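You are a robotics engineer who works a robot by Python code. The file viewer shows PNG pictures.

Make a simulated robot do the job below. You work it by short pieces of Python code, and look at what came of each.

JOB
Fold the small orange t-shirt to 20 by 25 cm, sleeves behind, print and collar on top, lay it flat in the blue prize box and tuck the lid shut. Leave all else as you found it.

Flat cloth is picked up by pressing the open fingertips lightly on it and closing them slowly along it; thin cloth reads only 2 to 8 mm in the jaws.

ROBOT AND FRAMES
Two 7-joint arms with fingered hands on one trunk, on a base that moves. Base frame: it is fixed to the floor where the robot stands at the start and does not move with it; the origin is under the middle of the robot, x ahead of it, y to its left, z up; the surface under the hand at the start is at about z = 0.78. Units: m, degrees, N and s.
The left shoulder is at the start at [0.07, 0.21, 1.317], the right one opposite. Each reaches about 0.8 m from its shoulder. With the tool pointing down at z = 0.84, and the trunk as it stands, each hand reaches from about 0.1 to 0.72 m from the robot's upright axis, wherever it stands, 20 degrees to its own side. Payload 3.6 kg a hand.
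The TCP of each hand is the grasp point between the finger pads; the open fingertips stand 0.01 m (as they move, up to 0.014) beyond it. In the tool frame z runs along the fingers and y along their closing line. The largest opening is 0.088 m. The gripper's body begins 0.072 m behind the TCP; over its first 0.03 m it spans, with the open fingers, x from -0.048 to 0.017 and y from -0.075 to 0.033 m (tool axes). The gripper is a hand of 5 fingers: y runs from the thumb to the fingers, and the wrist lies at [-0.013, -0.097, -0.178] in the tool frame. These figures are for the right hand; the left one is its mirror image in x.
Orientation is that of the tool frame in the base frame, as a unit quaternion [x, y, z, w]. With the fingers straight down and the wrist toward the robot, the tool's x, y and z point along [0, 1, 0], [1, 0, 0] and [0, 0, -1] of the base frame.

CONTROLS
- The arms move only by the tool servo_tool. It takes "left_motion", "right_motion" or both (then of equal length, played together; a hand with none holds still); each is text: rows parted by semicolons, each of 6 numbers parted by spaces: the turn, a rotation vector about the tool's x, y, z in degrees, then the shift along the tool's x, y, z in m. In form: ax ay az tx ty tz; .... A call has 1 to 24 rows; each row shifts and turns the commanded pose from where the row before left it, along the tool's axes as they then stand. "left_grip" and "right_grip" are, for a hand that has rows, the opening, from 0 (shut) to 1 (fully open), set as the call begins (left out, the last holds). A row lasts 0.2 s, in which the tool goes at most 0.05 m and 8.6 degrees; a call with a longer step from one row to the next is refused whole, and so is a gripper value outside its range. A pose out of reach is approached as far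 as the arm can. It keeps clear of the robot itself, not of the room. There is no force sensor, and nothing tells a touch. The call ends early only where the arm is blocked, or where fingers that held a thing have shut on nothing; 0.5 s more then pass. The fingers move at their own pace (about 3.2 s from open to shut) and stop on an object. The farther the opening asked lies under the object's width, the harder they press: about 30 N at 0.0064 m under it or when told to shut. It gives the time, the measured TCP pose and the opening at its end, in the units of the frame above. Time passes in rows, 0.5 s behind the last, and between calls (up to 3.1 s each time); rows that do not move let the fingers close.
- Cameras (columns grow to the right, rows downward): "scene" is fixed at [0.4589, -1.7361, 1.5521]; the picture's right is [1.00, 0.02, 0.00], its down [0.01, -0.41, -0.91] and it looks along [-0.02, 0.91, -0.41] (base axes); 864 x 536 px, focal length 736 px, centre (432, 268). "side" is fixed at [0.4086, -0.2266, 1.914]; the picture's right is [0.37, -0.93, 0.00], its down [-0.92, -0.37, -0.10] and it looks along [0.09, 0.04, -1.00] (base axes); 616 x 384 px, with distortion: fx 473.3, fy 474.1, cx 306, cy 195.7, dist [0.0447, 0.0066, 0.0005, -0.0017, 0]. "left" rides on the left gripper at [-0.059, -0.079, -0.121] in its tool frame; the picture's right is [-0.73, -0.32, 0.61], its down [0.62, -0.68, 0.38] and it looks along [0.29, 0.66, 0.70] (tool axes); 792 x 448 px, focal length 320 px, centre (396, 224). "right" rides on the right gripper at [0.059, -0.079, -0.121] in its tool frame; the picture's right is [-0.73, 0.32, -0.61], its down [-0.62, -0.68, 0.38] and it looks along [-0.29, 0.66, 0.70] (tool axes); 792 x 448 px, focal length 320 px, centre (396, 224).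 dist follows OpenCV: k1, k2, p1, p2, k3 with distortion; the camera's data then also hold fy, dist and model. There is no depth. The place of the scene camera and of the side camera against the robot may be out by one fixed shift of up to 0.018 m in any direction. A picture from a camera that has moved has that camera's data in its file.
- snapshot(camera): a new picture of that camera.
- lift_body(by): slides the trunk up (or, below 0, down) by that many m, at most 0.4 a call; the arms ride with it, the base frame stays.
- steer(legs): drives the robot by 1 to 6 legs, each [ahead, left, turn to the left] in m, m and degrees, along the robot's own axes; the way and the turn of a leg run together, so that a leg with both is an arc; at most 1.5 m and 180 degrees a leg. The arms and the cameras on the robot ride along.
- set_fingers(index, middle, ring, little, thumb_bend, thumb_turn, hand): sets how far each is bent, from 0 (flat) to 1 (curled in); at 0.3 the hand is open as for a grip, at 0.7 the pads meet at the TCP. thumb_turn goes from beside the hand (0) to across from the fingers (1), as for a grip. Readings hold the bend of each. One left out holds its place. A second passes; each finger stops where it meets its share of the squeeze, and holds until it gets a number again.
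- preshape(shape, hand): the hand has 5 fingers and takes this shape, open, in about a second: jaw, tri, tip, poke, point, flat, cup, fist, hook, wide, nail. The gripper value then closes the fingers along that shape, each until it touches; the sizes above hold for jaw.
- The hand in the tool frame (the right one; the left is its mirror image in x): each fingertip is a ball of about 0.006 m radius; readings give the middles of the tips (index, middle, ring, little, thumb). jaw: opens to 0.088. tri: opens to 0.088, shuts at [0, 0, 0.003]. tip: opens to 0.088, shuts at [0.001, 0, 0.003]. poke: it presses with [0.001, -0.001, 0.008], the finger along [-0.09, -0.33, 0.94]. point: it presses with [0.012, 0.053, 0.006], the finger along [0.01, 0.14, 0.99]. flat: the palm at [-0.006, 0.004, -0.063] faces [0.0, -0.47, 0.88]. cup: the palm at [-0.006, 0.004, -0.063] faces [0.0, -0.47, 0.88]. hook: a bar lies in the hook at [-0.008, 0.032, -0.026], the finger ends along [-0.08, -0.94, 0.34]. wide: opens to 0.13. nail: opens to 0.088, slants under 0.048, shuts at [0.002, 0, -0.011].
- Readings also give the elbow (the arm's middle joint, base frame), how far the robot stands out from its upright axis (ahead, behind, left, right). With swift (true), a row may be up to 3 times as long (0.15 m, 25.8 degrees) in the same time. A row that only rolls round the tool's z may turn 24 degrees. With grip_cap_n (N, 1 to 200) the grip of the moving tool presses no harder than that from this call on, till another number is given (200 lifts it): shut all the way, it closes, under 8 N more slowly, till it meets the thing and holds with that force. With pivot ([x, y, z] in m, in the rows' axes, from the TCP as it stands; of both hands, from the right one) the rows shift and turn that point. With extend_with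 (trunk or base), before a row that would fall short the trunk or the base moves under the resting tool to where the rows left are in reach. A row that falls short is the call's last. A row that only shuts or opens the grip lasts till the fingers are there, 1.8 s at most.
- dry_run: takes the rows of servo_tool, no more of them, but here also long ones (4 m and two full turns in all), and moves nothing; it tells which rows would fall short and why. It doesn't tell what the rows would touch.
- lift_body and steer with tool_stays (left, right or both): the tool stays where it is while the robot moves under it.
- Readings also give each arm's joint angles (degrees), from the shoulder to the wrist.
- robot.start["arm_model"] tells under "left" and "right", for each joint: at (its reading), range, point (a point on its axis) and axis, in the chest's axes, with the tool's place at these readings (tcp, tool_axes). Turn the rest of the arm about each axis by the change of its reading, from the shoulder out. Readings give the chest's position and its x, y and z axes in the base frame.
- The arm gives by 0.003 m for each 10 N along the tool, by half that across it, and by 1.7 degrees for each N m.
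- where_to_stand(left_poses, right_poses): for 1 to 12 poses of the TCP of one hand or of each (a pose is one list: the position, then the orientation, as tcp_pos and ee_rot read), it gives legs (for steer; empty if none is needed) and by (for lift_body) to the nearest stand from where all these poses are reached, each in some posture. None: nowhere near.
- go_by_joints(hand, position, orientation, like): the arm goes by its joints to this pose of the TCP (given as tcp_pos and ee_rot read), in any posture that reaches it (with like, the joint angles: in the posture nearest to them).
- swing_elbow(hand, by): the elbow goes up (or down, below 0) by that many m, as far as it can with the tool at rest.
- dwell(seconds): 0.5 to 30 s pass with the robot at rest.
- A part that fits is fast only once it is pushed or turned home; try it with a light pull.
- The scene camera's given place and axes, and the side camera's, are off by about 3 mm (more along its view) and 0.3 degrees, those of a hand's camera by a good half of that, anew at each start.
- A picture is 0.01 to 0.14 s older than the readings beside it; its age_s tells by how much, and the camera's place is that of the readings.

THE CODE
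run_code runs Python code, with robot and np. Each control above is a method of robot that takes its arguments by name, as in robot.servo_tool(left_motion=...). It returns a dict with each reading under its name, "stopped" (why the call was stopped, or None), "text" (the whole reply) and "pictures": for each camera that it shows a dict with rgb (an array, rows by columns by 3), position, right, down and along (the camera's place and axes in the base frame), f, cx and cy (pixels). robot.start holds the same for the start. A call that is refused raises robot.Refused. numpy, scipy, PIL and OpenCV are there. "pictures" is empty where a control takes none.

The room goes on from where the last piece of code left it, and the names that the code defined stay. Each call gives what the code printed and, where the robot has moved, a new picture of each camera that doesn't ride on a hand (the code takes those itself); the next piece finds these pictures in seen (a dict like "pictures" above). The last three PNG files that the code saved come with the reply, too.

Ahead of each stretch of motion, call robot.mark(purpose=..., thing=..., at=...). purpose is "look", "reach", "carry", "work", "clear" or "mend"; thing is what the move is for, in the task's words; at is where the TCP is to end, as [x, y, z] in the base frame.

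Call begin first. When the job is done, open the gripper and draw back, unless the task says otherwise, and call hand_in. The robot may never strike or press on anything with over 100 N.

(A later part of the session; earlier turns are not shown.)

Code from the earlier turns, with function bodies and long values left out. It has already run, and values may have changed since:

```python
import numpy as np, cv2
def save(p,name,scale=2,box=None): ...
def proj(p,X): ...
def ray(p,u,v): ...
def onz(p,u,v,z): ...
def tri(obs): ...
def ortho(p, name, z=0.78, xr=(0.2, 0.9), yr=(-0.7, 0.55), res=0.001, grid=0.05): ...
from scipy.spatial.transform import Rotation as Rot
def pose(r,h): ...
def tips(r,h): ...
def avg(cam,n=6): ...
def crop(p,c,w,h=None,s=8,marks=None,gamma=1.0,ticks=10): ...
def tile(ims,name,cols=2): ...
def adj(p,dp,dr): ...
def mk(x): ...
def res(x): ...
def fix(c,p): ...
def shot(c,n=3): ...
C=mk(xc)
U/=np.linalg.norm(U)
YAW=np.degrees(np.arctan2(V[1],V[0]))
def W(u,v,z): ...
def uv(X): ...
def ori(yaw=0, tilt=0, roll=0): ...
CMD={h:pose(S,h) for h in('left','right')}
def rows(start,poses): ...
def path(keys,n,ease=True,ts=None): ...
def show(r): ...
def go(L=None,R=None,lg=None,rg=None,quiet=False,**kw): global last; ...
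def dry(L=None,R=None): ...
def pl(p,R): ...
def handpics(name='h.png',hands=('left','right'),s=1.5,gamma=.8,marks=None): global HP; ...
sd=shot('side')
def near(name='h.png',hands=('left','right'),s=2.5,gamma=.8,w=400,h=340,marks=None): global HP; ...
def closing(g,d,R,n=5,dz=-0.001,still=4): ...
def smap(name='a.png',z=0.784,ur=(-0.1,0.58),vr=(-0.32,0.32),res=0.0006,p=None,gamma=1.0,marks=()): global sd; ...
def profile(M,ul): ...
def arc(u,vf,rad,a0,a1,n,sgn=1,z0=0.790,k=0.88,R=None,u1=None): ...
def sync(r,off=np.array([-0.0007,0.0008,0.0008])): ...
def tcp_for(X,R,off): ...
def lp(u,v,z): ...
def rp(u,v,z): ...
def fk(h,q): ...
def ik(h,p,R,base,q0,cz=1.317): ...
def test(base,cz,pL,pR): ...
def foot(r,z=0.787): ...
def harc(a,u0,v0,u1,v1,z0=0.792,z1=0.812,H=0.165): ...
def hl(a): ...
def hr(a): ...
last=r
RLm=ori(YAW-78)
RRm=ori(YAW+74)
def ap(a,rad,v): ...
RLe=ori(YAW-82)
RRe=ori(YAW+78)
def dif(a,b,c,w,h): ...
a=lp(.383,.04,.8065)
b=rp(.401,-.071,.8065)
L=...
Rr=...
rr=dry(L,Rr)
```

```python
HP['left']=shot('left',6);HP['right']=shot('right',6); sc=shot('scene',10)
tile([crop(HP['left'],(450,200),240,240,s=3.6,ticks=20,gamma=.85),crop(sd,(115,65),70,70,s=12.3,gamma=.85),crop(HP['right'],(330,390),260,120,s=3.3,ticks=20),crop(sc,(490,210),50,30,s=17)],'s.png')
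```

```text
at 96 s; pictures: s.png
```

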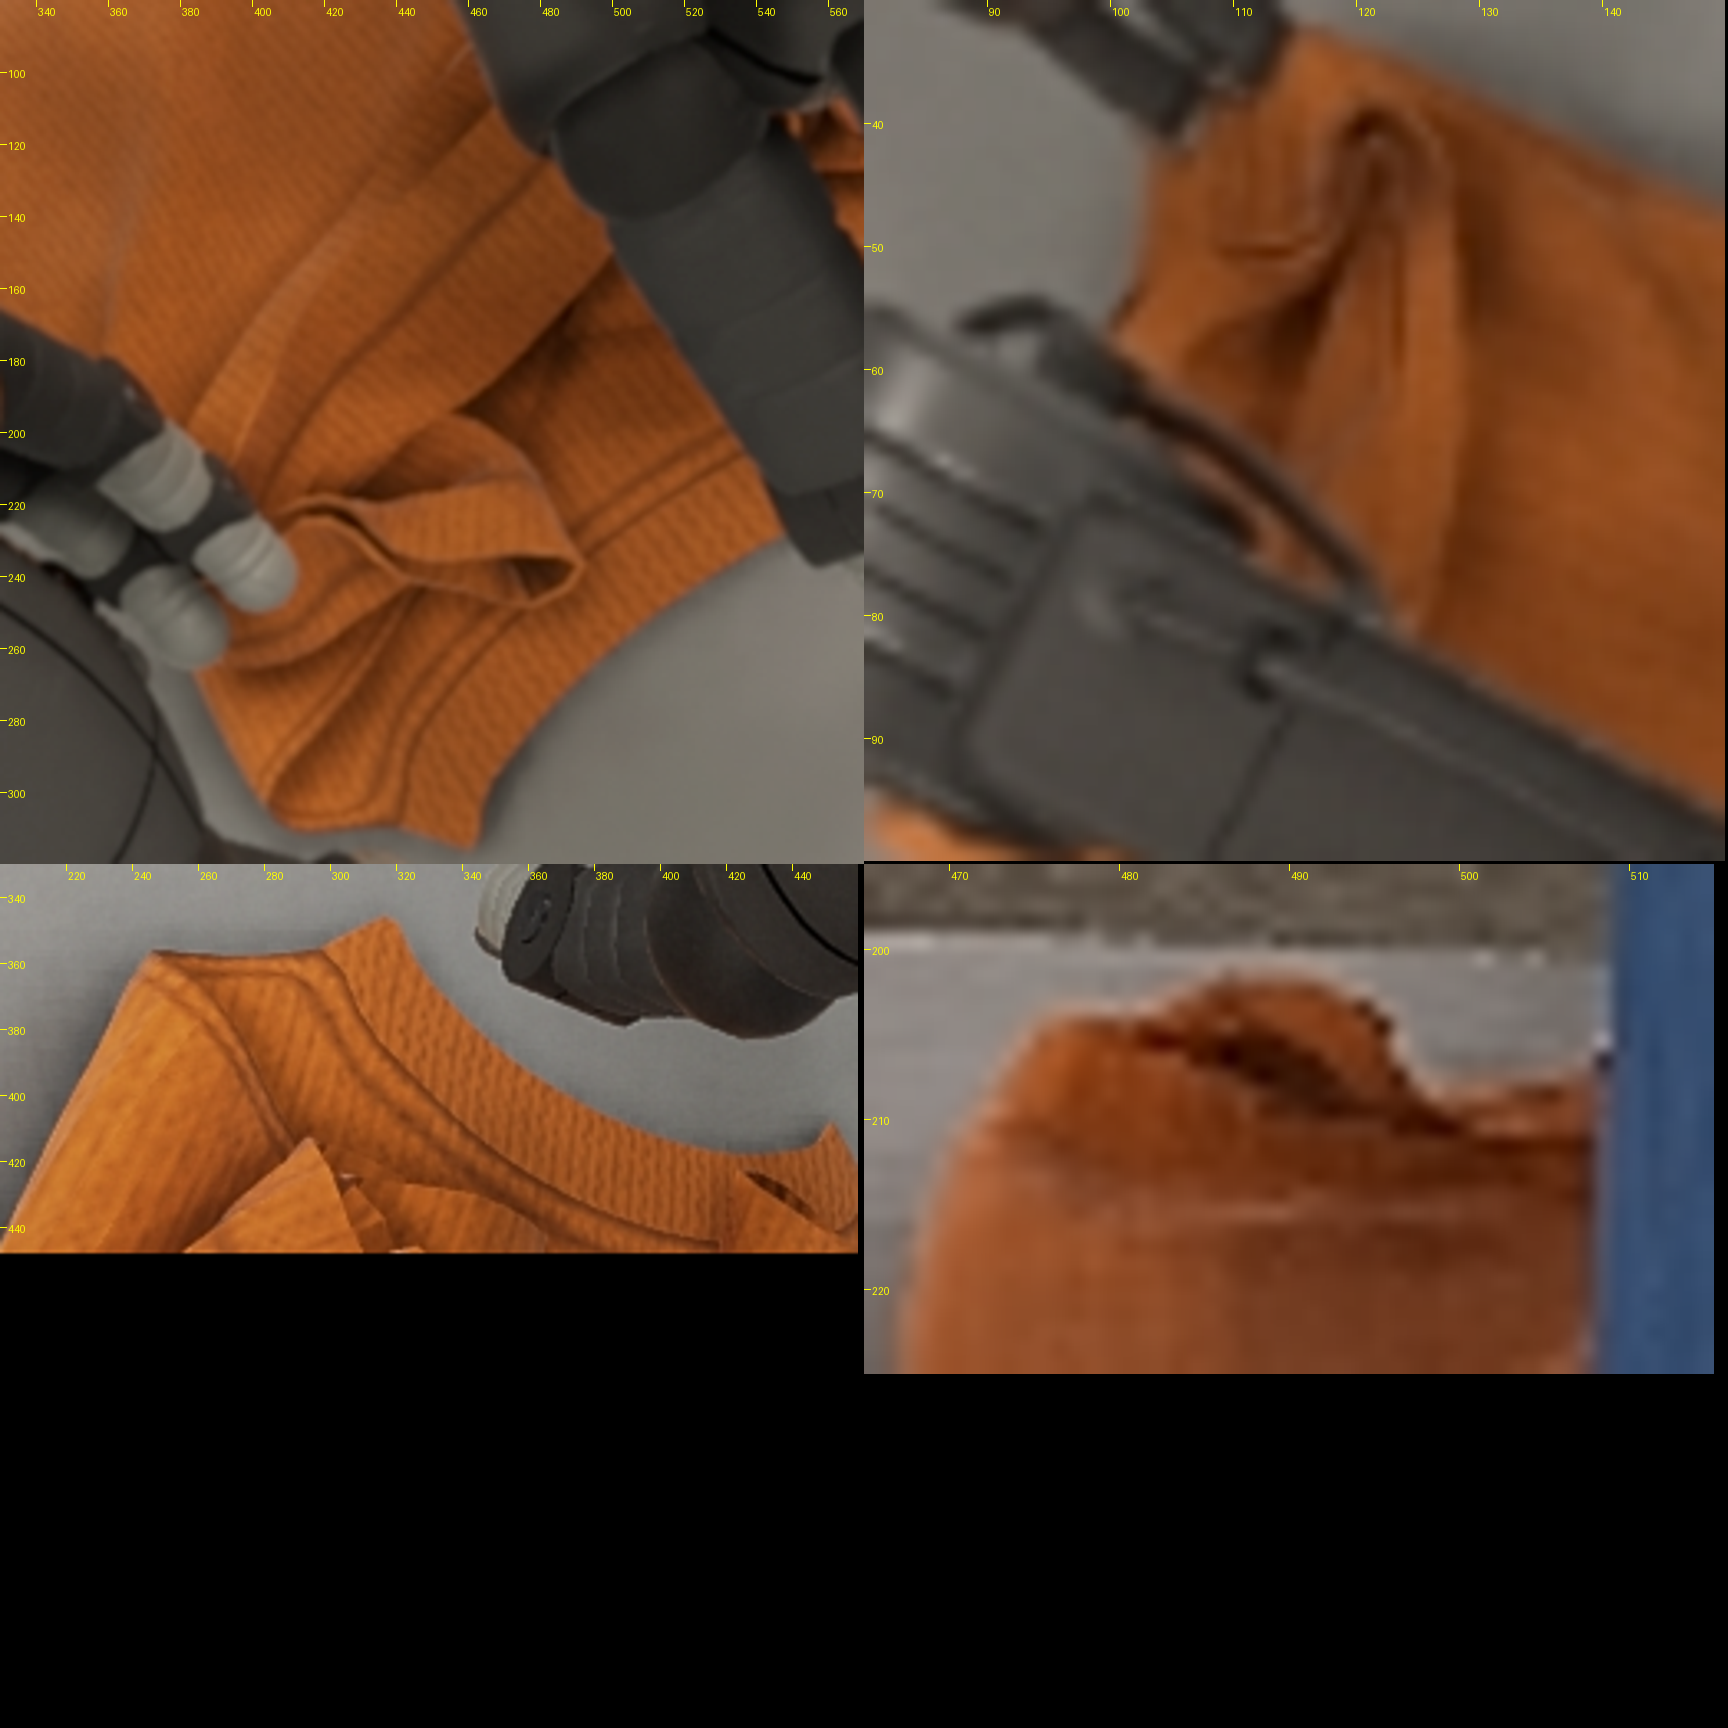

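```python
RRr=ori(YAW+84,18)
L=path([CMD['left'],lp(.45,.082,.85)],11)
Rr=path([CMD['right'],rp(.40,-.04,.842),rp(.372,-.028,.825),rp(.372,-.028,.8015)],11)
robot.mark(purpose='mend',thing='orange t-shirt, curled hem',at=list(map(float,Rr[-1][0])))
r=go(L,Rr)
near(gamma=1)
```

```text
t 98.7 stopped None base [0.2314, 0.1519, -5.5] chest z 1.2465
left tcp [0.7133 0.393  0.8604] err mm [-0.7  1.7  2.2] rot err 0.3 w 0.0399 bend [0.52, 0.52, 0.52, 0.52, 0.51, 1.0] 
   q [54.5, 61.5, -77.1, 92.5, 95.9, -59.2, -63.8] elbow [0.491, 0.596, 1.152]
right tcp [0.6028 0.3252 0.8127] err mm [-0.4  1.7  1.3] rot err 0.3 w 0.0398 bend [0.52, 0.52, 0.52, 0.52, 0.5, 1.0] 
   q [45.8, 6.6, -93.1, 83.4, 49.5, -23.9, -3.8] elbow [0.498, -0.091, 1.031]
at 99 s; pictures: scene, side, h.png
```

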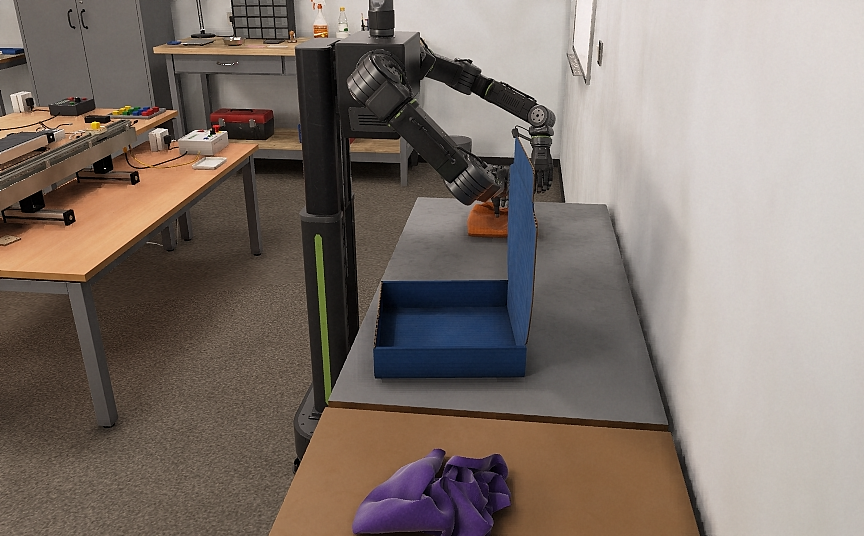

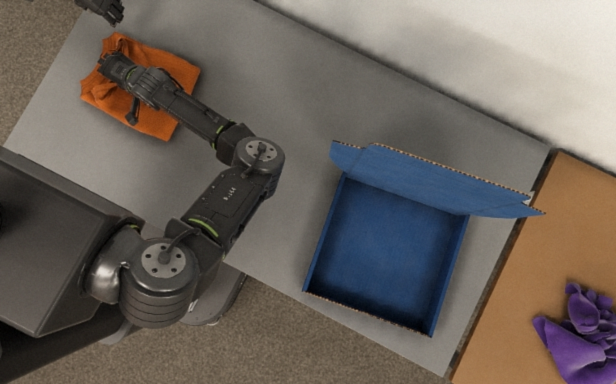

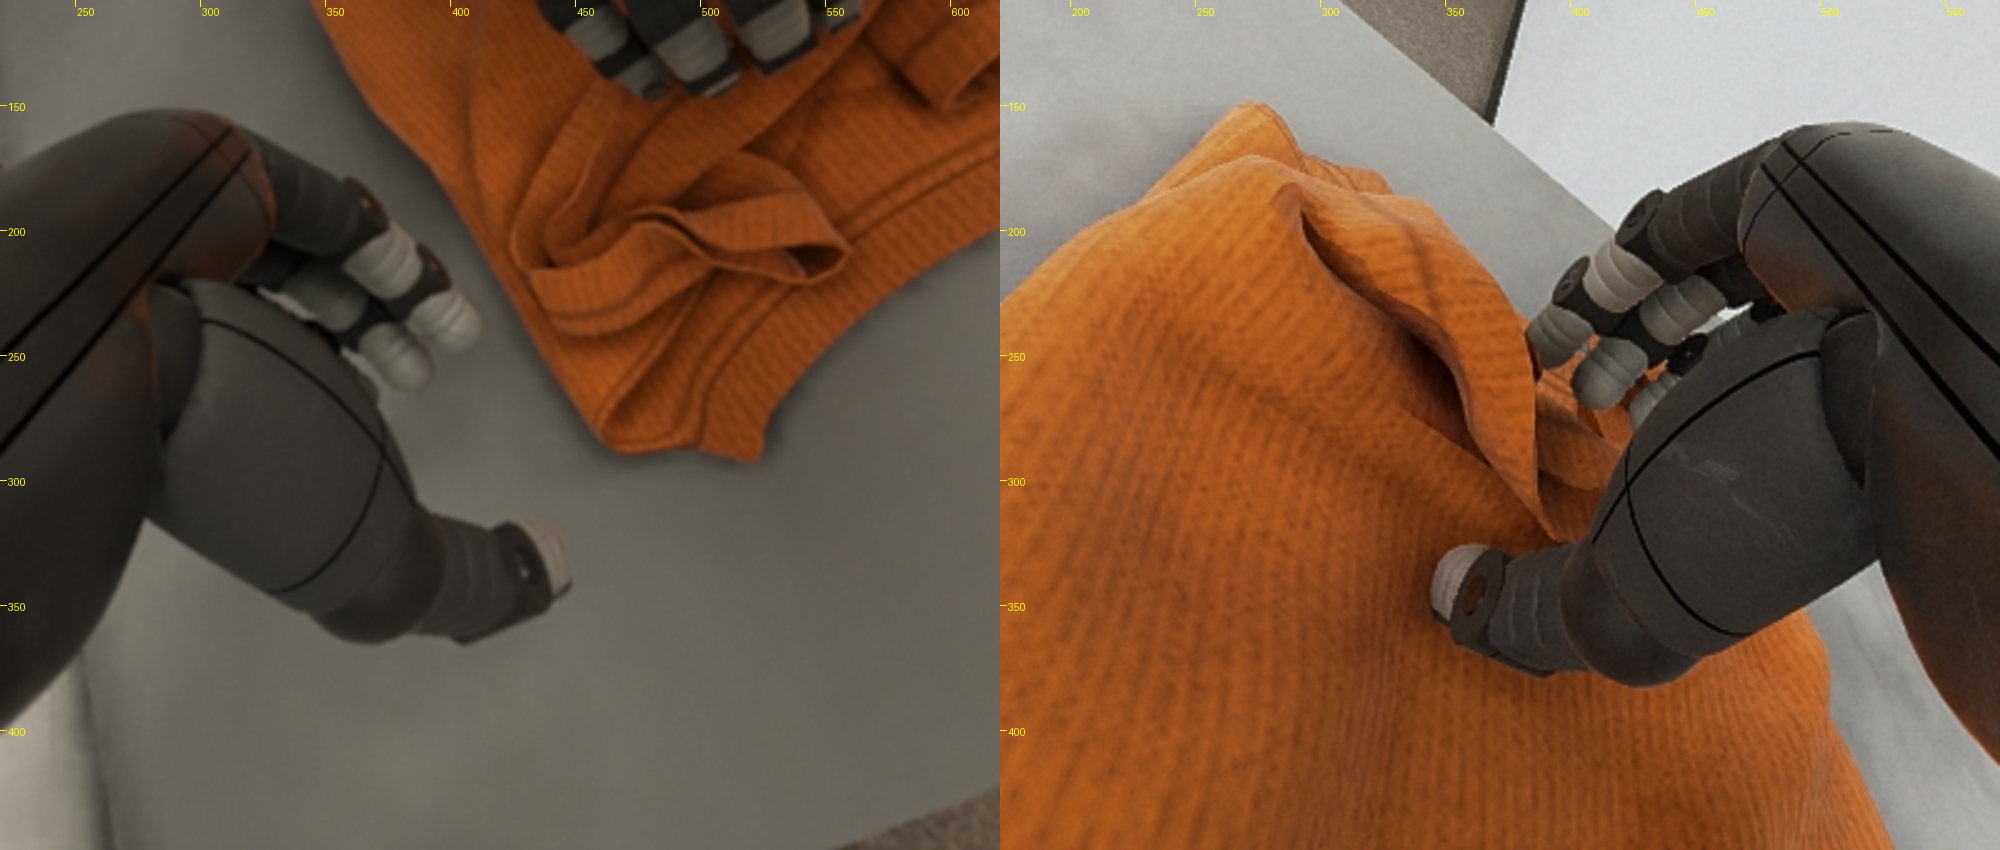

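```python
Rr=path([CMD['right'],rp(.40,-.031,.801),rp(.43,-.033,.799),rp(.456,-.034,.7975),rp(.461,-.036,.835),rp(.44,-.05,.85)],19,ease=False,ts=[0,4,8,12,16,19])
robot.mark(purpose='mend',thing='orange t-shirt, stroke the hem flat',at=list(map(float,Rr[-1][0])))
r=go(None,Rr)
handpics(s=1.6,gamma=1)
M=smap(ur=(0.1,0.56),vr=(-0.2,0.2),res=0.0005,z=0.79)
sc=shot('scene',4); crop(sc,(500,215),100,70,s=10,gamma=0.9).save('s.png')
```

```text
t 102.9 stopped None base [0.2314, 0.1519, -5.5] chest z 1.2476
left tcp [0.7131 0.3927 0.8605] err mm [-0.9  1.4  2.3] rot err 0.3 w 0.0399 bend [0.52, 0.52, 0.52, 0.52, 0.51, 1.0] 
   q [54.4, 61.4, -77.1, 92.4, 95.8, -59.1, -63.9] elbow [0.491, 0.595, 1.153]
right tcp [0.5876 0.3945 0.8614] err mm [-0.3  1.2  1.5] rot err 0.3 w 0.0398 bend [0.52, 0.52, 0.52, 0.52, 0.5, 1.0] 
   q [44.9, -3.7, -88.7, 82.2, 41.3, -33.3, 3.9] elbow [0.499, -0.036, 1.033]
at 103 s; pictures: scene, side, h.png, a.png, s.png
```

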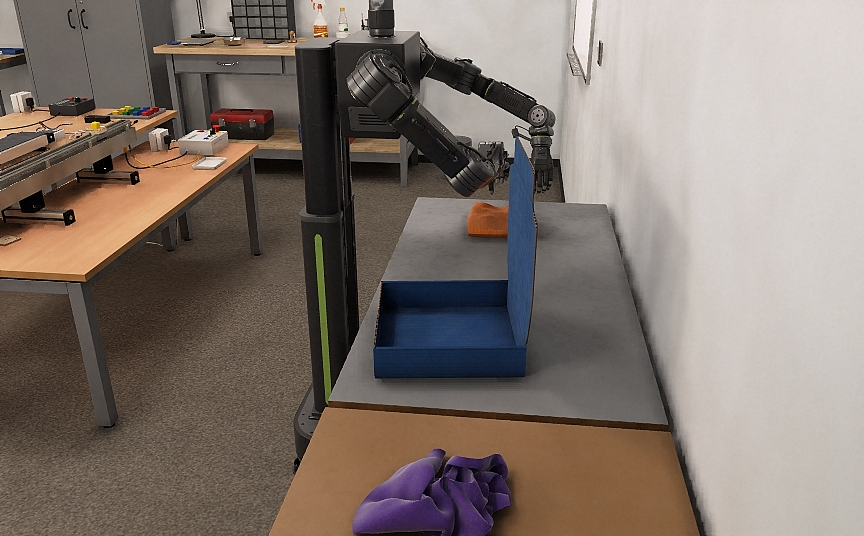

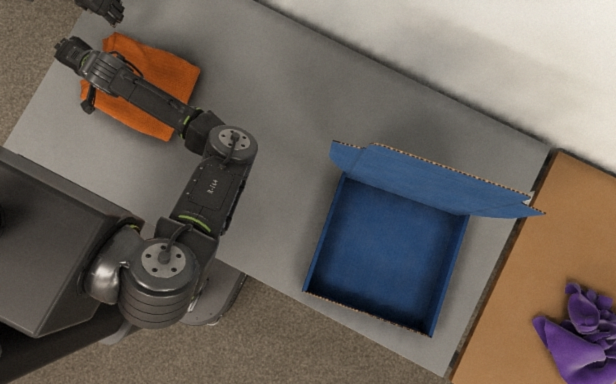

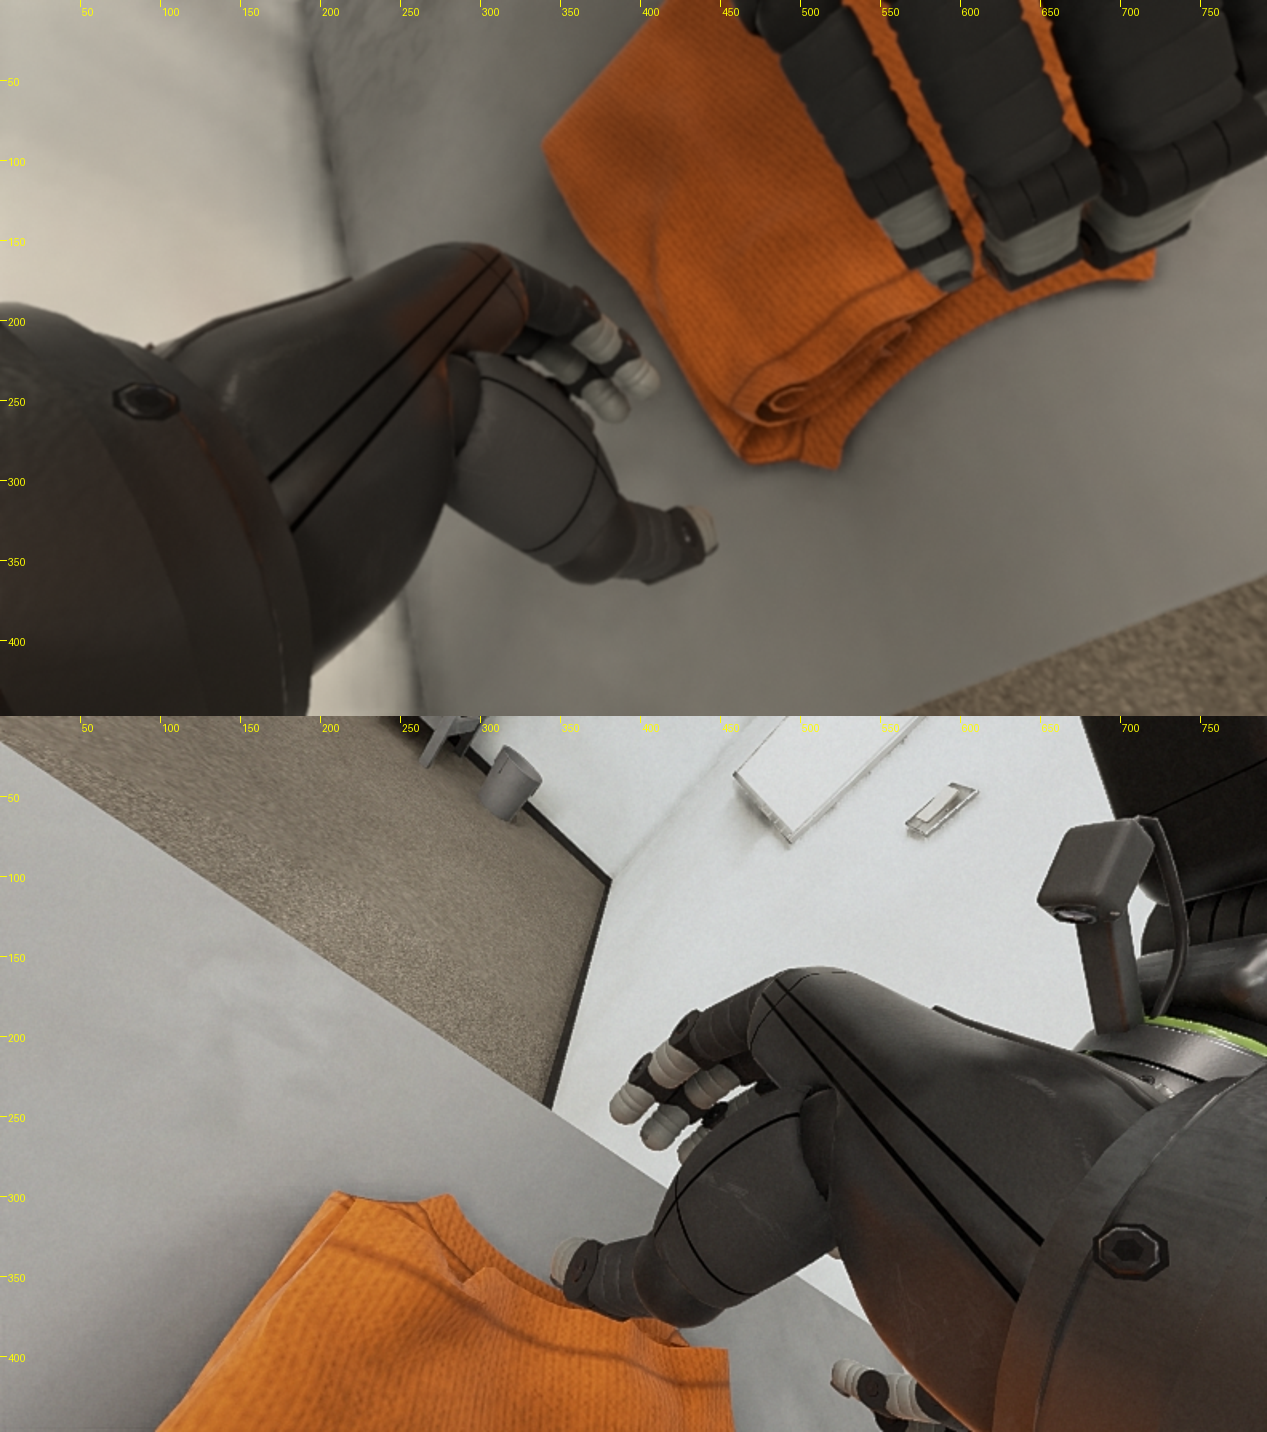

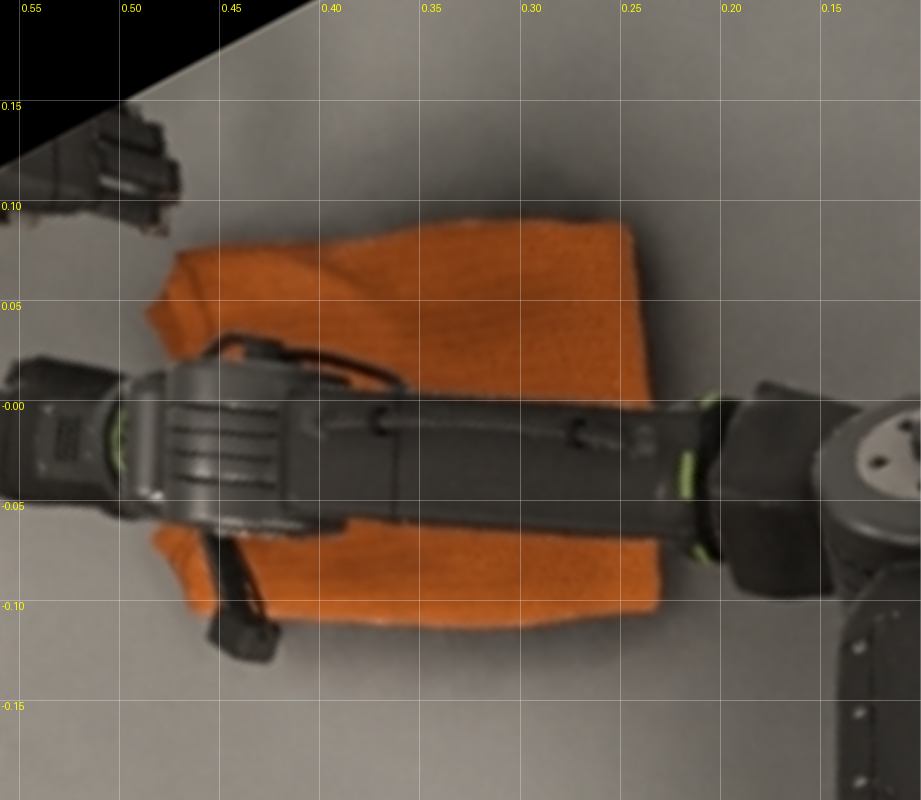

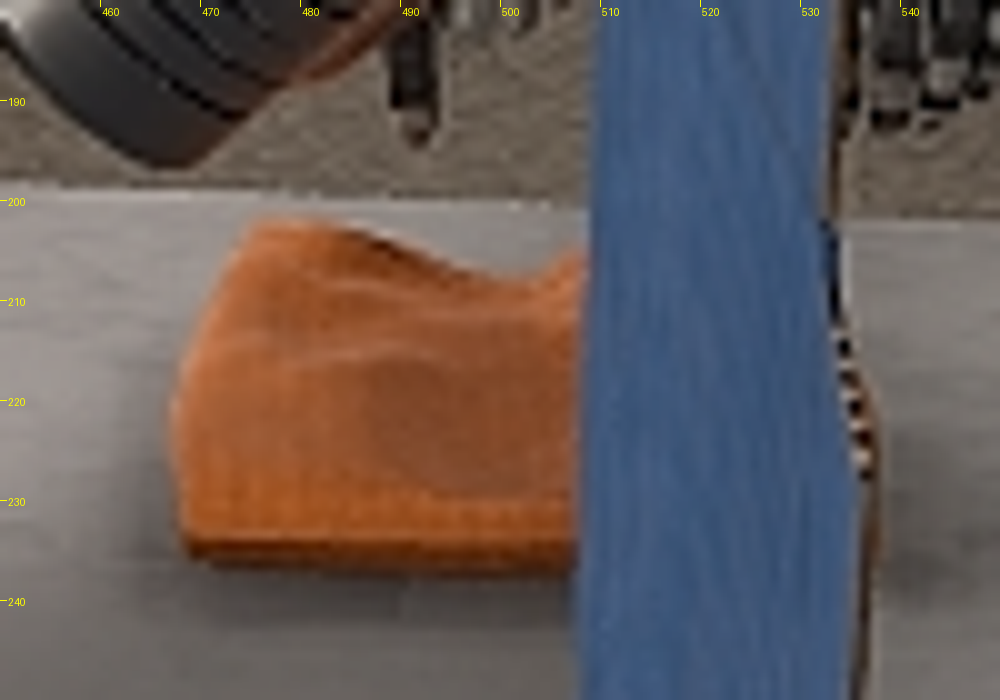

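```python
print('near hem',uv(onz(HP['right'],222,301,.803)).round(3),'near shoulder',uv(onz(HP['right'],208,297,.79)).round(3),'collar',uv(onz(HP['right'],281,299,.784)).round(3))
print('far hem',uv(onz(HP['left'],470,262,.797)).round(3),'far shoulder',uv(onz(HP['left'],468,288,.785)).round(3),'collar',uv(onz(HP['left'],525,292,.784)).round(3))
RLg=ori(YAW-88); RRg=ori(YAW+88)
gL=W(.431,.052,.832); gR=W(.427,-.082,.832)
L=path([CMD['left'],(gL,RLg)],8); Rr=path([CMD['right'],(gR,RRg)],8)
rr=dry(L+[(gL-[0,0,.04],RLg)],Rr+[(gR-[0,0,.04],RRg)])
if 'every row' in rr['text']:
    robot.mark(purpose='reach',thing='orange t-shirt, both shoulder corners of the packet',at=list(map(float,gL)))
    r=go(L,Rr,lg=0.55,rg=0.55)
    near(marks=foot(r,0.795),gamma=1)
    print([uv(x).round(3)[:2].tolist() for x in foot(r)]); print(r['left_fingertips'],r['right_fingertips'])
```

```text
near hem [ 0.459 -0.101  0.803] near shoulder [ 0.466 -0.106  0.79 ] collar [ 0.491 -0.069  0.784]
far hem [0.465 0.061 0.797] far shoulder [0.476 0.073 0.785] collar [0.495 0.044 0.784]
every row is in reach
left fingertips at the last pose, as now bent (base frame): [[0.676, 0.327, 0.791], [0.69, 0.326, 0.791], [0.704, 0.325, 0.794], [0.717, 0.323, 0.804], [0.685, 0.38, 0.792]]
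right fingertips at the last pose, as now bent (base frame): [[0.548, 0.388, 0.79], [0.562, 0.386, 0.79], [0.575, 0.384, 0.793], [0.589, 0.384, 0.803], [0.546, 0.335, 0.791]]
t 105.1 stopped None base [0.2314, 0.1519, -5.5] chest z 1.2476
left tcp [0.6826 0.3525 0.8346] err mm [-1.1  1.6  2.6] rot err 0.1 w 0.0466 bend [0.48, 0.48, 0.48, 0.48, 0.5, 1.0] 
   q [45.9, 61.1, -74.4, 93.5, 105.6, -51.0, -74.0] elbow [0.477, 0.596, 1.133]
right tcp [0.5494 0.3611 0.8327] err mm [-0.5  1.3  0.7] rot err 0.2 w 0.0462 bend [0.49, 0.48, 0.48, 0.48, 0.5, 1.0] 
   q [47.3, -5.6, -92.8, 84.4, 44.7, -50.9, 4.5] elbow [0.506, -0.027, 1.042]
[[0.402, 0.047], [0.402, 0.061], [0.403, 0.075], [0.463, 0.049], [0.458, -0.087], [0.458, -0.072], [0.457, -0.059], [0.398, -0.084]]
[[-0.005, 0.0302, 0.0033], [0.0088, 0.0309, 0.0031], [0.0231, 0.03, 0.0003], [0.0358, 0.0326, -0.0096], [-0.0002, -0.0305, 0.002]] [[0.0051, 0.0298, 0.003], [-0.0093, 0.0304, 0.0037], [-0.0228, 0.0299, 0.0002], [-0.0359, 0.0322, -0.0095], [0.0001, -0.0298, 0.0026]]
at 105 s; pictures: scene, side, h.png
```

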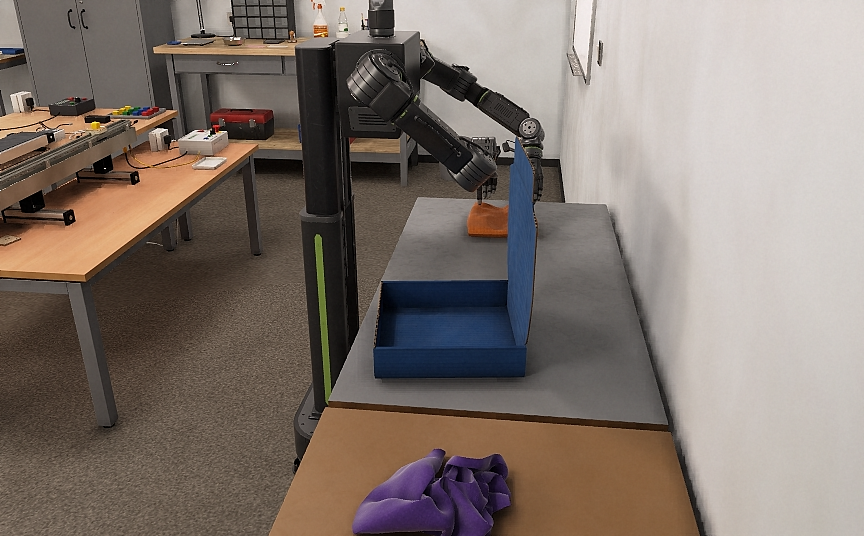

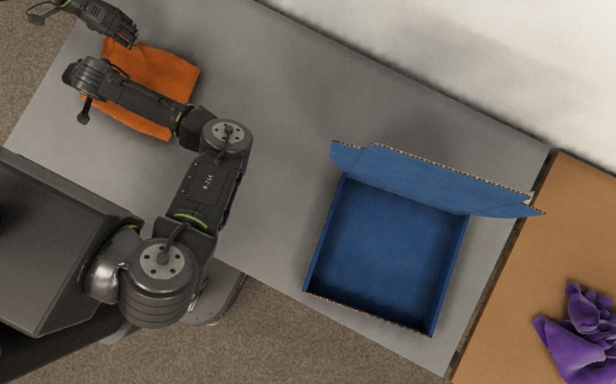

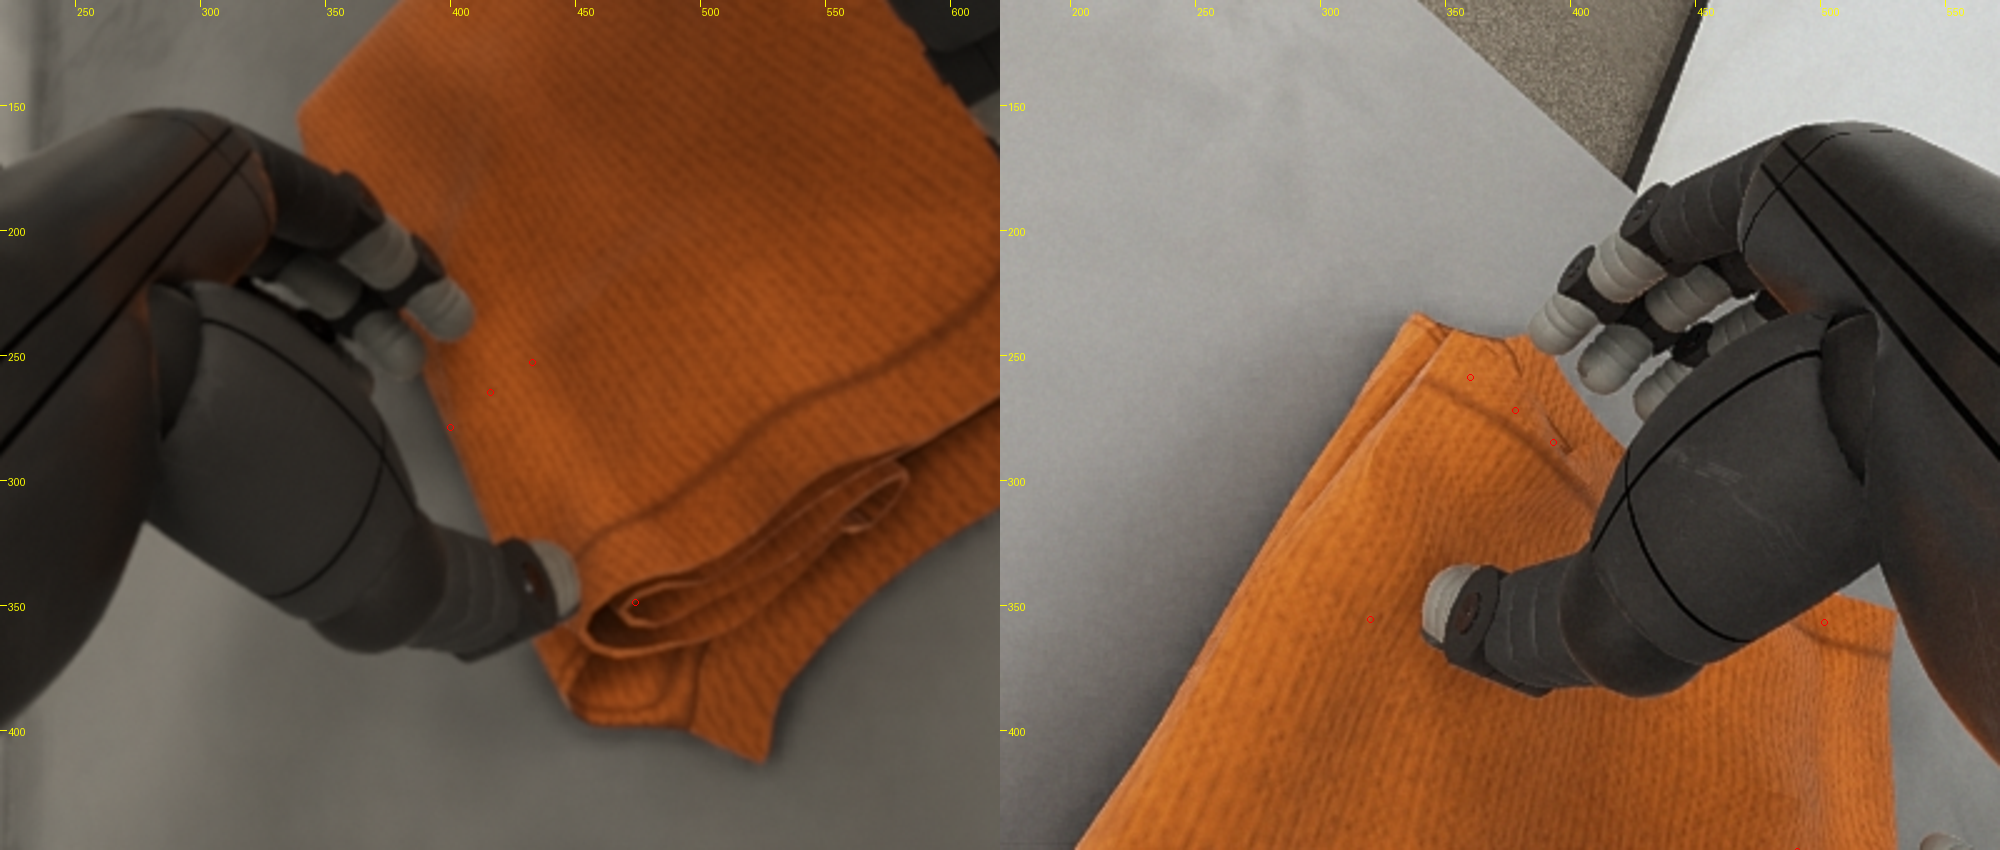

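```python
gL=W(.436,.049,.790); gR=W(.434,-.080,.791)
robot.mark(purpose='reach',thing='orange t-shirt, both shoulder corners of the packet',at=list(map(float,gL)))
r=go(path([CMD['left'],(gL,RLg)],7),path([CMD['right'],(gR,RRg)],7))
near('h0.png',gamma=1)
eL=r['left_tcp_pos'][2]-gL[2]; eR=r['right_tcp_pos'][2]-gR[2]
print(eL,eR)
if eL>0.0032 and eR>0.0018:
    robot.mark(purpose='work',thing='orange t-shirt, pinch all layers at the shoulders',at=list(map(float,gL-U*0.02)))
    r=go(closing(gL,-U*0.02,RLg,n=7,still=5),closing(gR,-U*0.02,RRg,n=7,still=5),lg=0,rg=0)
    near(gamma=1)
    print(r['left_fingertips'],r['right_fingertips'])
```

```text
t 107.0 stopped None base [0.2314, 0.1519, -5.5] chest z 1.2472
left tcp [0.681  0.3568 0.7965] err mm [-0.2  0.6  6.5] rot err 0.5 w 0.0473 bend [0.48, 0.48, 0.48, 0.48, 0.5, 1.0] 
   q [42.0, 57.8, -73.9, 86.7, 107.4, -49.2, -80.7] elbow [0.477, 0.586, 1.114]
right tcp [0.5509 0.3691 0.7964] err mm [-1.7  2.5  5.4] rot err 0.3 w 0.0503 bend [0.49, 0.48, 0.48, 0.48, 0.46, 1.0] 
   q [42.1, -8.4, -91.5, 75.4, 43.9, -47.6, -2.1] elbow [0.487, -0.01, 1.025]
0.00649999999999995 0.00539999999999996
t 110.2 stopped None base [0.2314, 0.1519, -5.5] chest z 1.247
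left tcp [0.6791 0.3371 0.7959] err mm [-0.2  0.8  6.9] rot err 0.3 w 0.0026 bend [0.71, 0.71, 0.72, 0.72, 0.66, 1.0] 
   q [42.6, 56.3, -74.8, 88.6, 104.1, -48.0, -76.1] elbow [0.482, 0.58, 1.11]
right tcp [0.5503 0.3493 0.7951] err mm [-0.4  2.6  5.1] rot err 0.5 w 0.0058 bend [0.62, 0.67, 0.7, 0.71, 0.67, 1.0] 
   q [41.9, -4.2, -91.3, 80.1, 43.2, -47.4, -1.8] elbow [0.487, -0.032, 1.021]
[[-0.0053, 0.005, 0.0014], [0.0053, 0.0045, 0.0026], [0.0225, 0.0003, 0.0001], [0.0362, 0.002, -0.01], [-0.0013, -0.0086, 0.0019]] [[0.0057, 0.0134, 0.0041], [-0.0077, 0.0098, 0.0031], [-0.0246, 0.005, 0.0012], [-0.0363, 0.0044, -0.0103], [0.0033, -0.0034, -0.001]]
at 111 s; pictures: scene, side, h0.png, h.png
```

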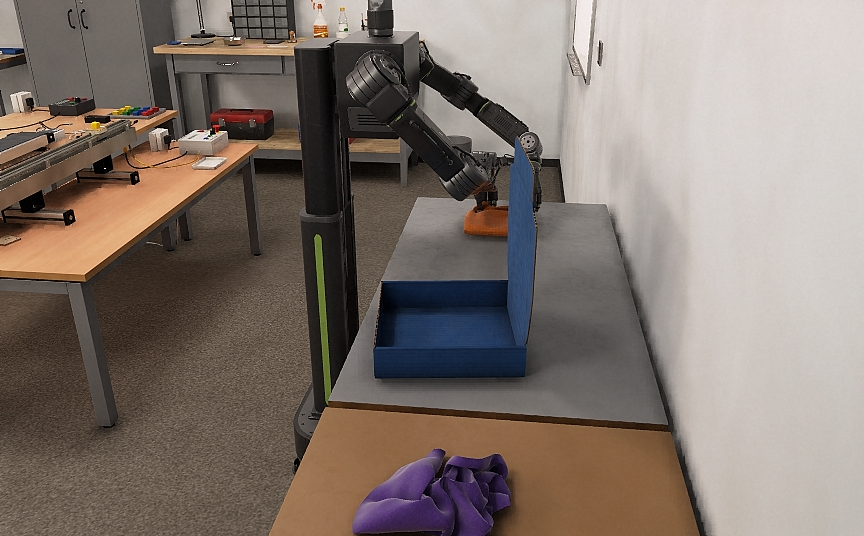

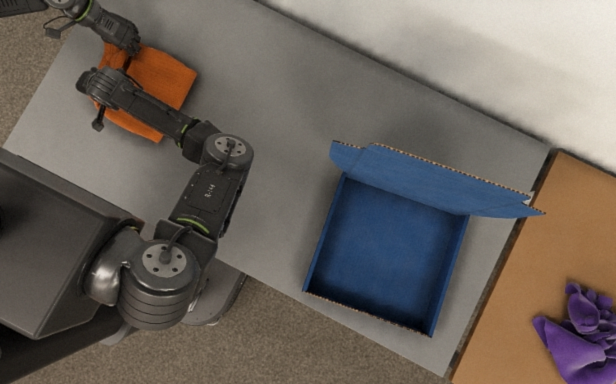

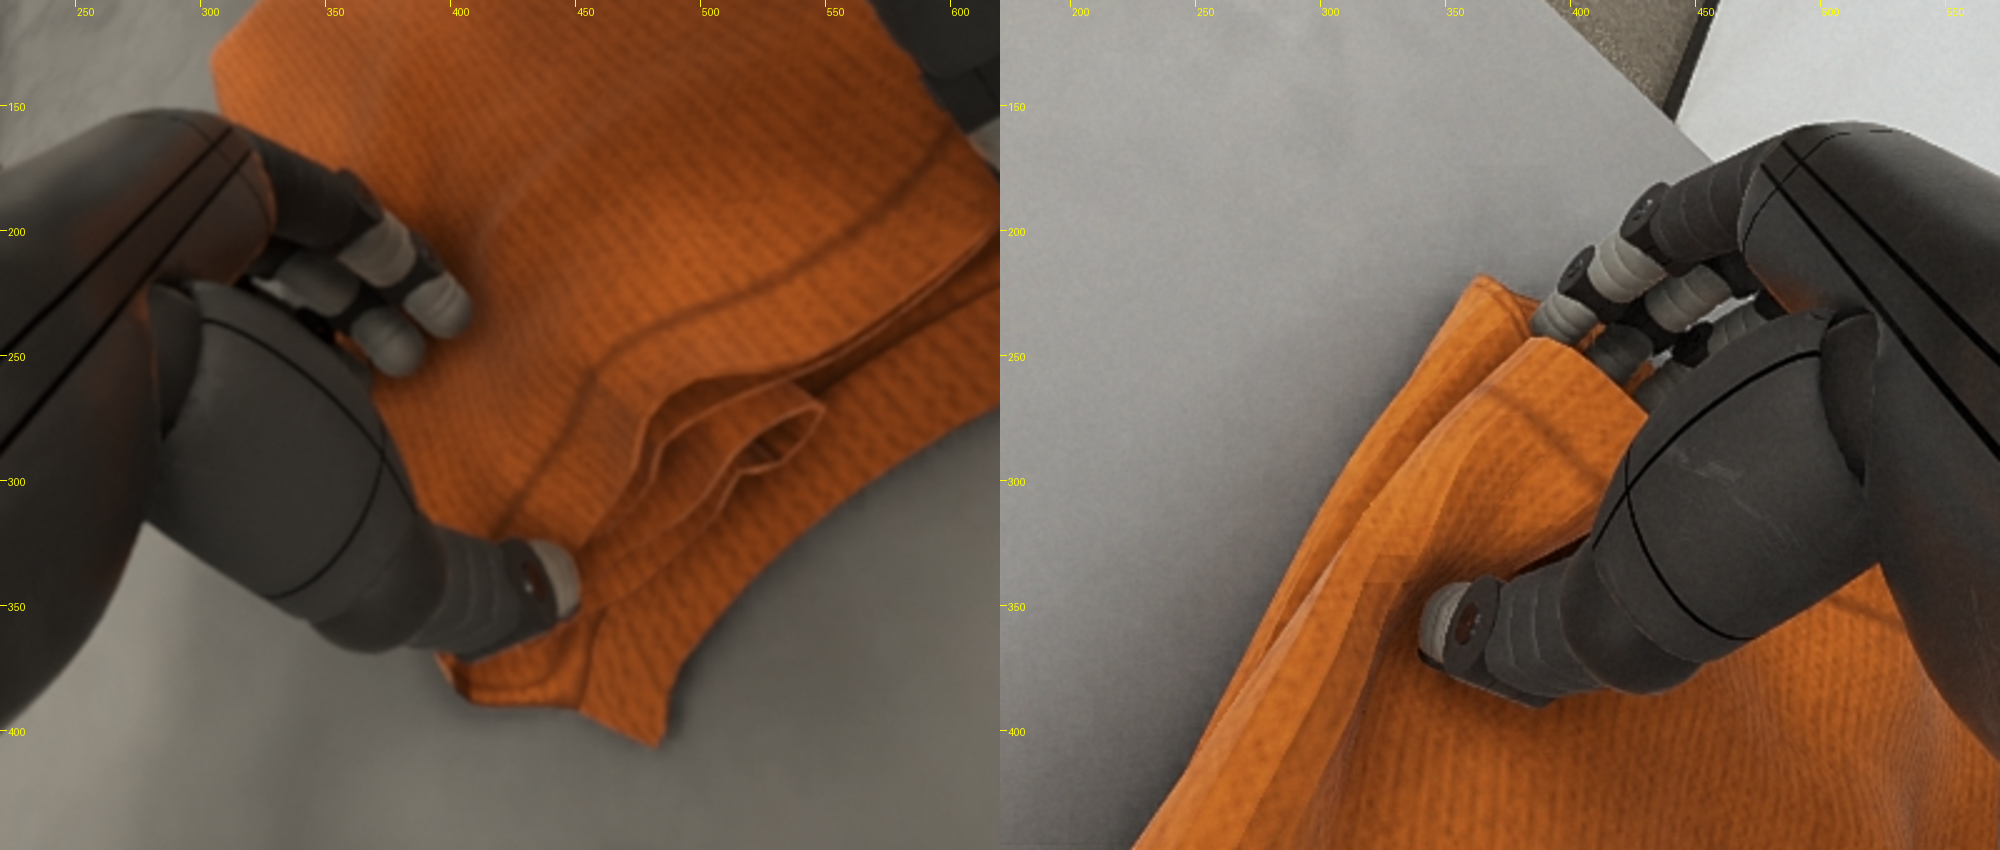

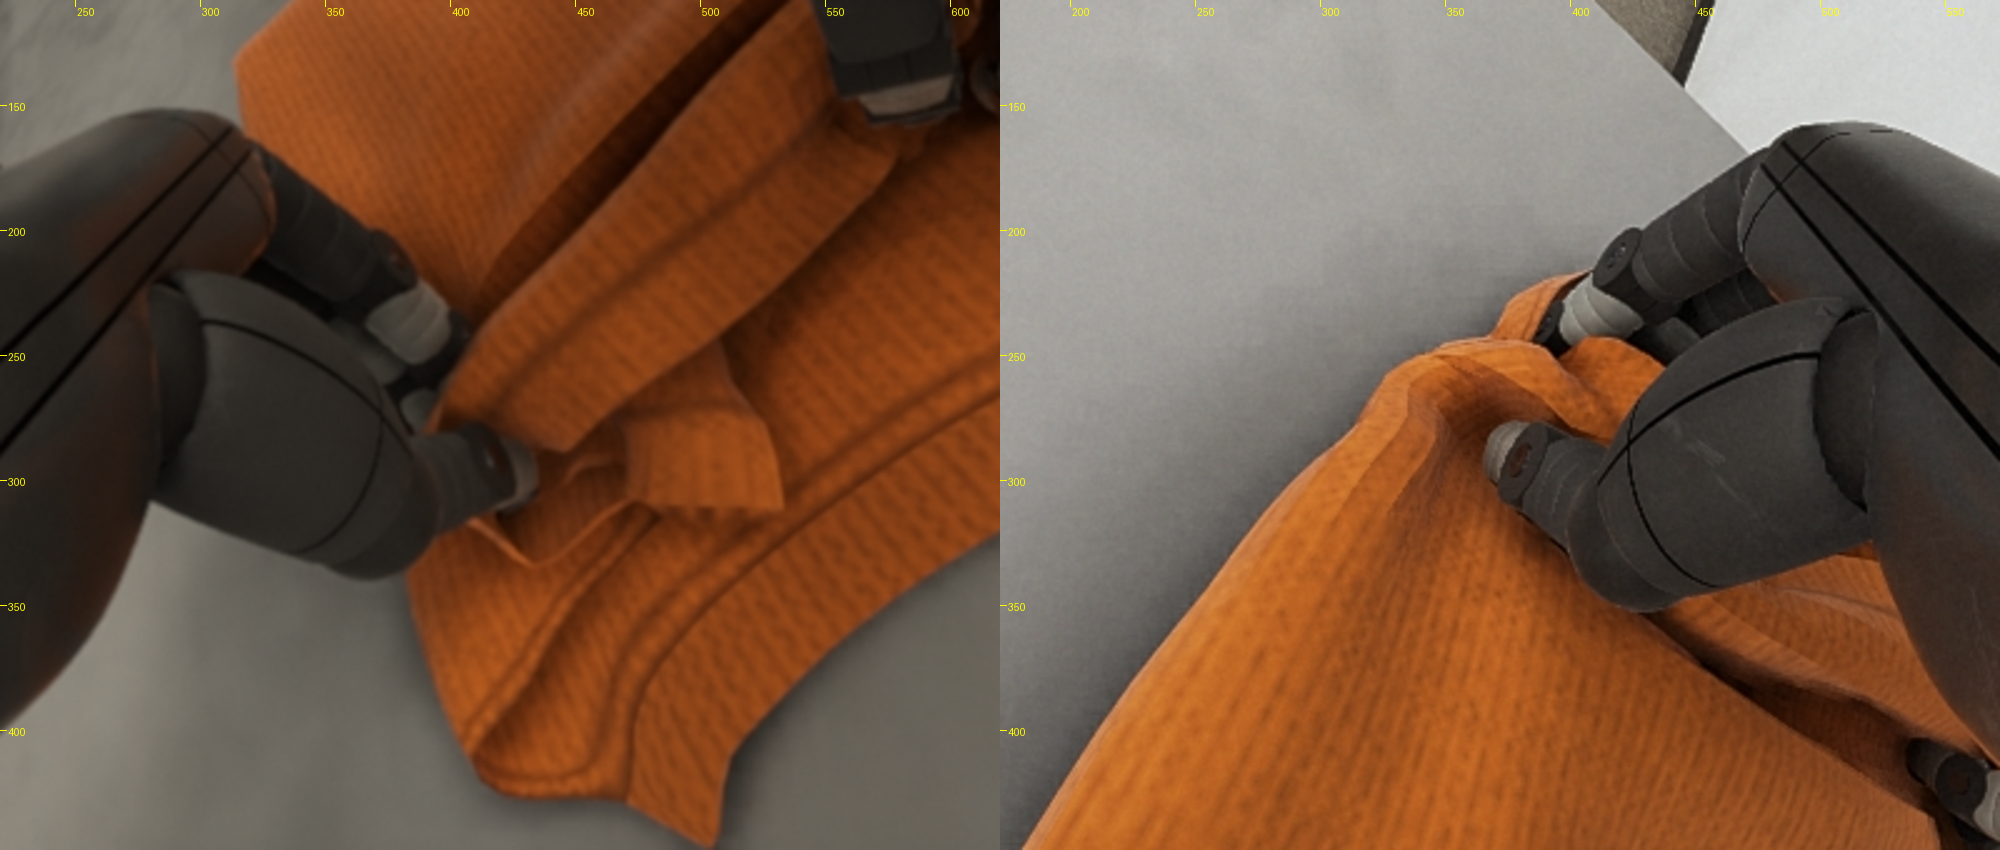

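```python
print('far shoulder',uv(onz(HP['left'],412,420,.785)).round(3),'collar',uv(onz(HP['left'],505,446,.784)).round(3),'tcp',uv(last['left_tcp_pos']).round(3))
pL=CMD['left'][0];pR=CMD['right'][0]
d=np.array([0,0,0.04])-U*0.004
robot.mark(purpose='carry',thing='folded orange t-shirt',at=list(map(float,pL+d)))
r=go(path([CMD['left'],(pL+d,RLg)],6),path([CMD['right'],(pR+d,RRg)],6))
handpics(s=1.8,gamma=.9)
sc=shot('scene',4); crop(sc,(500,210),100,70,s=10,gamma=0.9).save('s.png')
```

```text
far shoulder [0.468 0.076 0.785] collar [0.489 0.042 0.784] tcp [0.417 0.049 0.796]
t 112.8 stopped None base [0.2314, 0.1519, -5.5] chest z 1.2466
left tcp [0.6787 0.3334 0.8314] err mm [-0.2  1.1  2.4] rot err 0.1 w 0.0 bend [0.69, 0.71, 0.72, 0.72, 0.68, 1.0] 
   q [46.6, 59.6, -76.0, 95.2, 103.0, -49.3, -70.3] elbow [0.482, 0.591, 1.129]
right tcp [0.5497 0.3439 0.8313] err mm [-0.6  1.2  1.3] rot err 0.2 w 0.0031 bend [0.62, 0.67, 0.71, 0.71, 0.68, 1.0] 
   q [44.3, -2.3, -89.4, 87.9, 43.2, -53.3, 1.6] elbow [0.497, -0.043, 1.028]
at 113 s; pictures: scene, side, h.png, s.png
```

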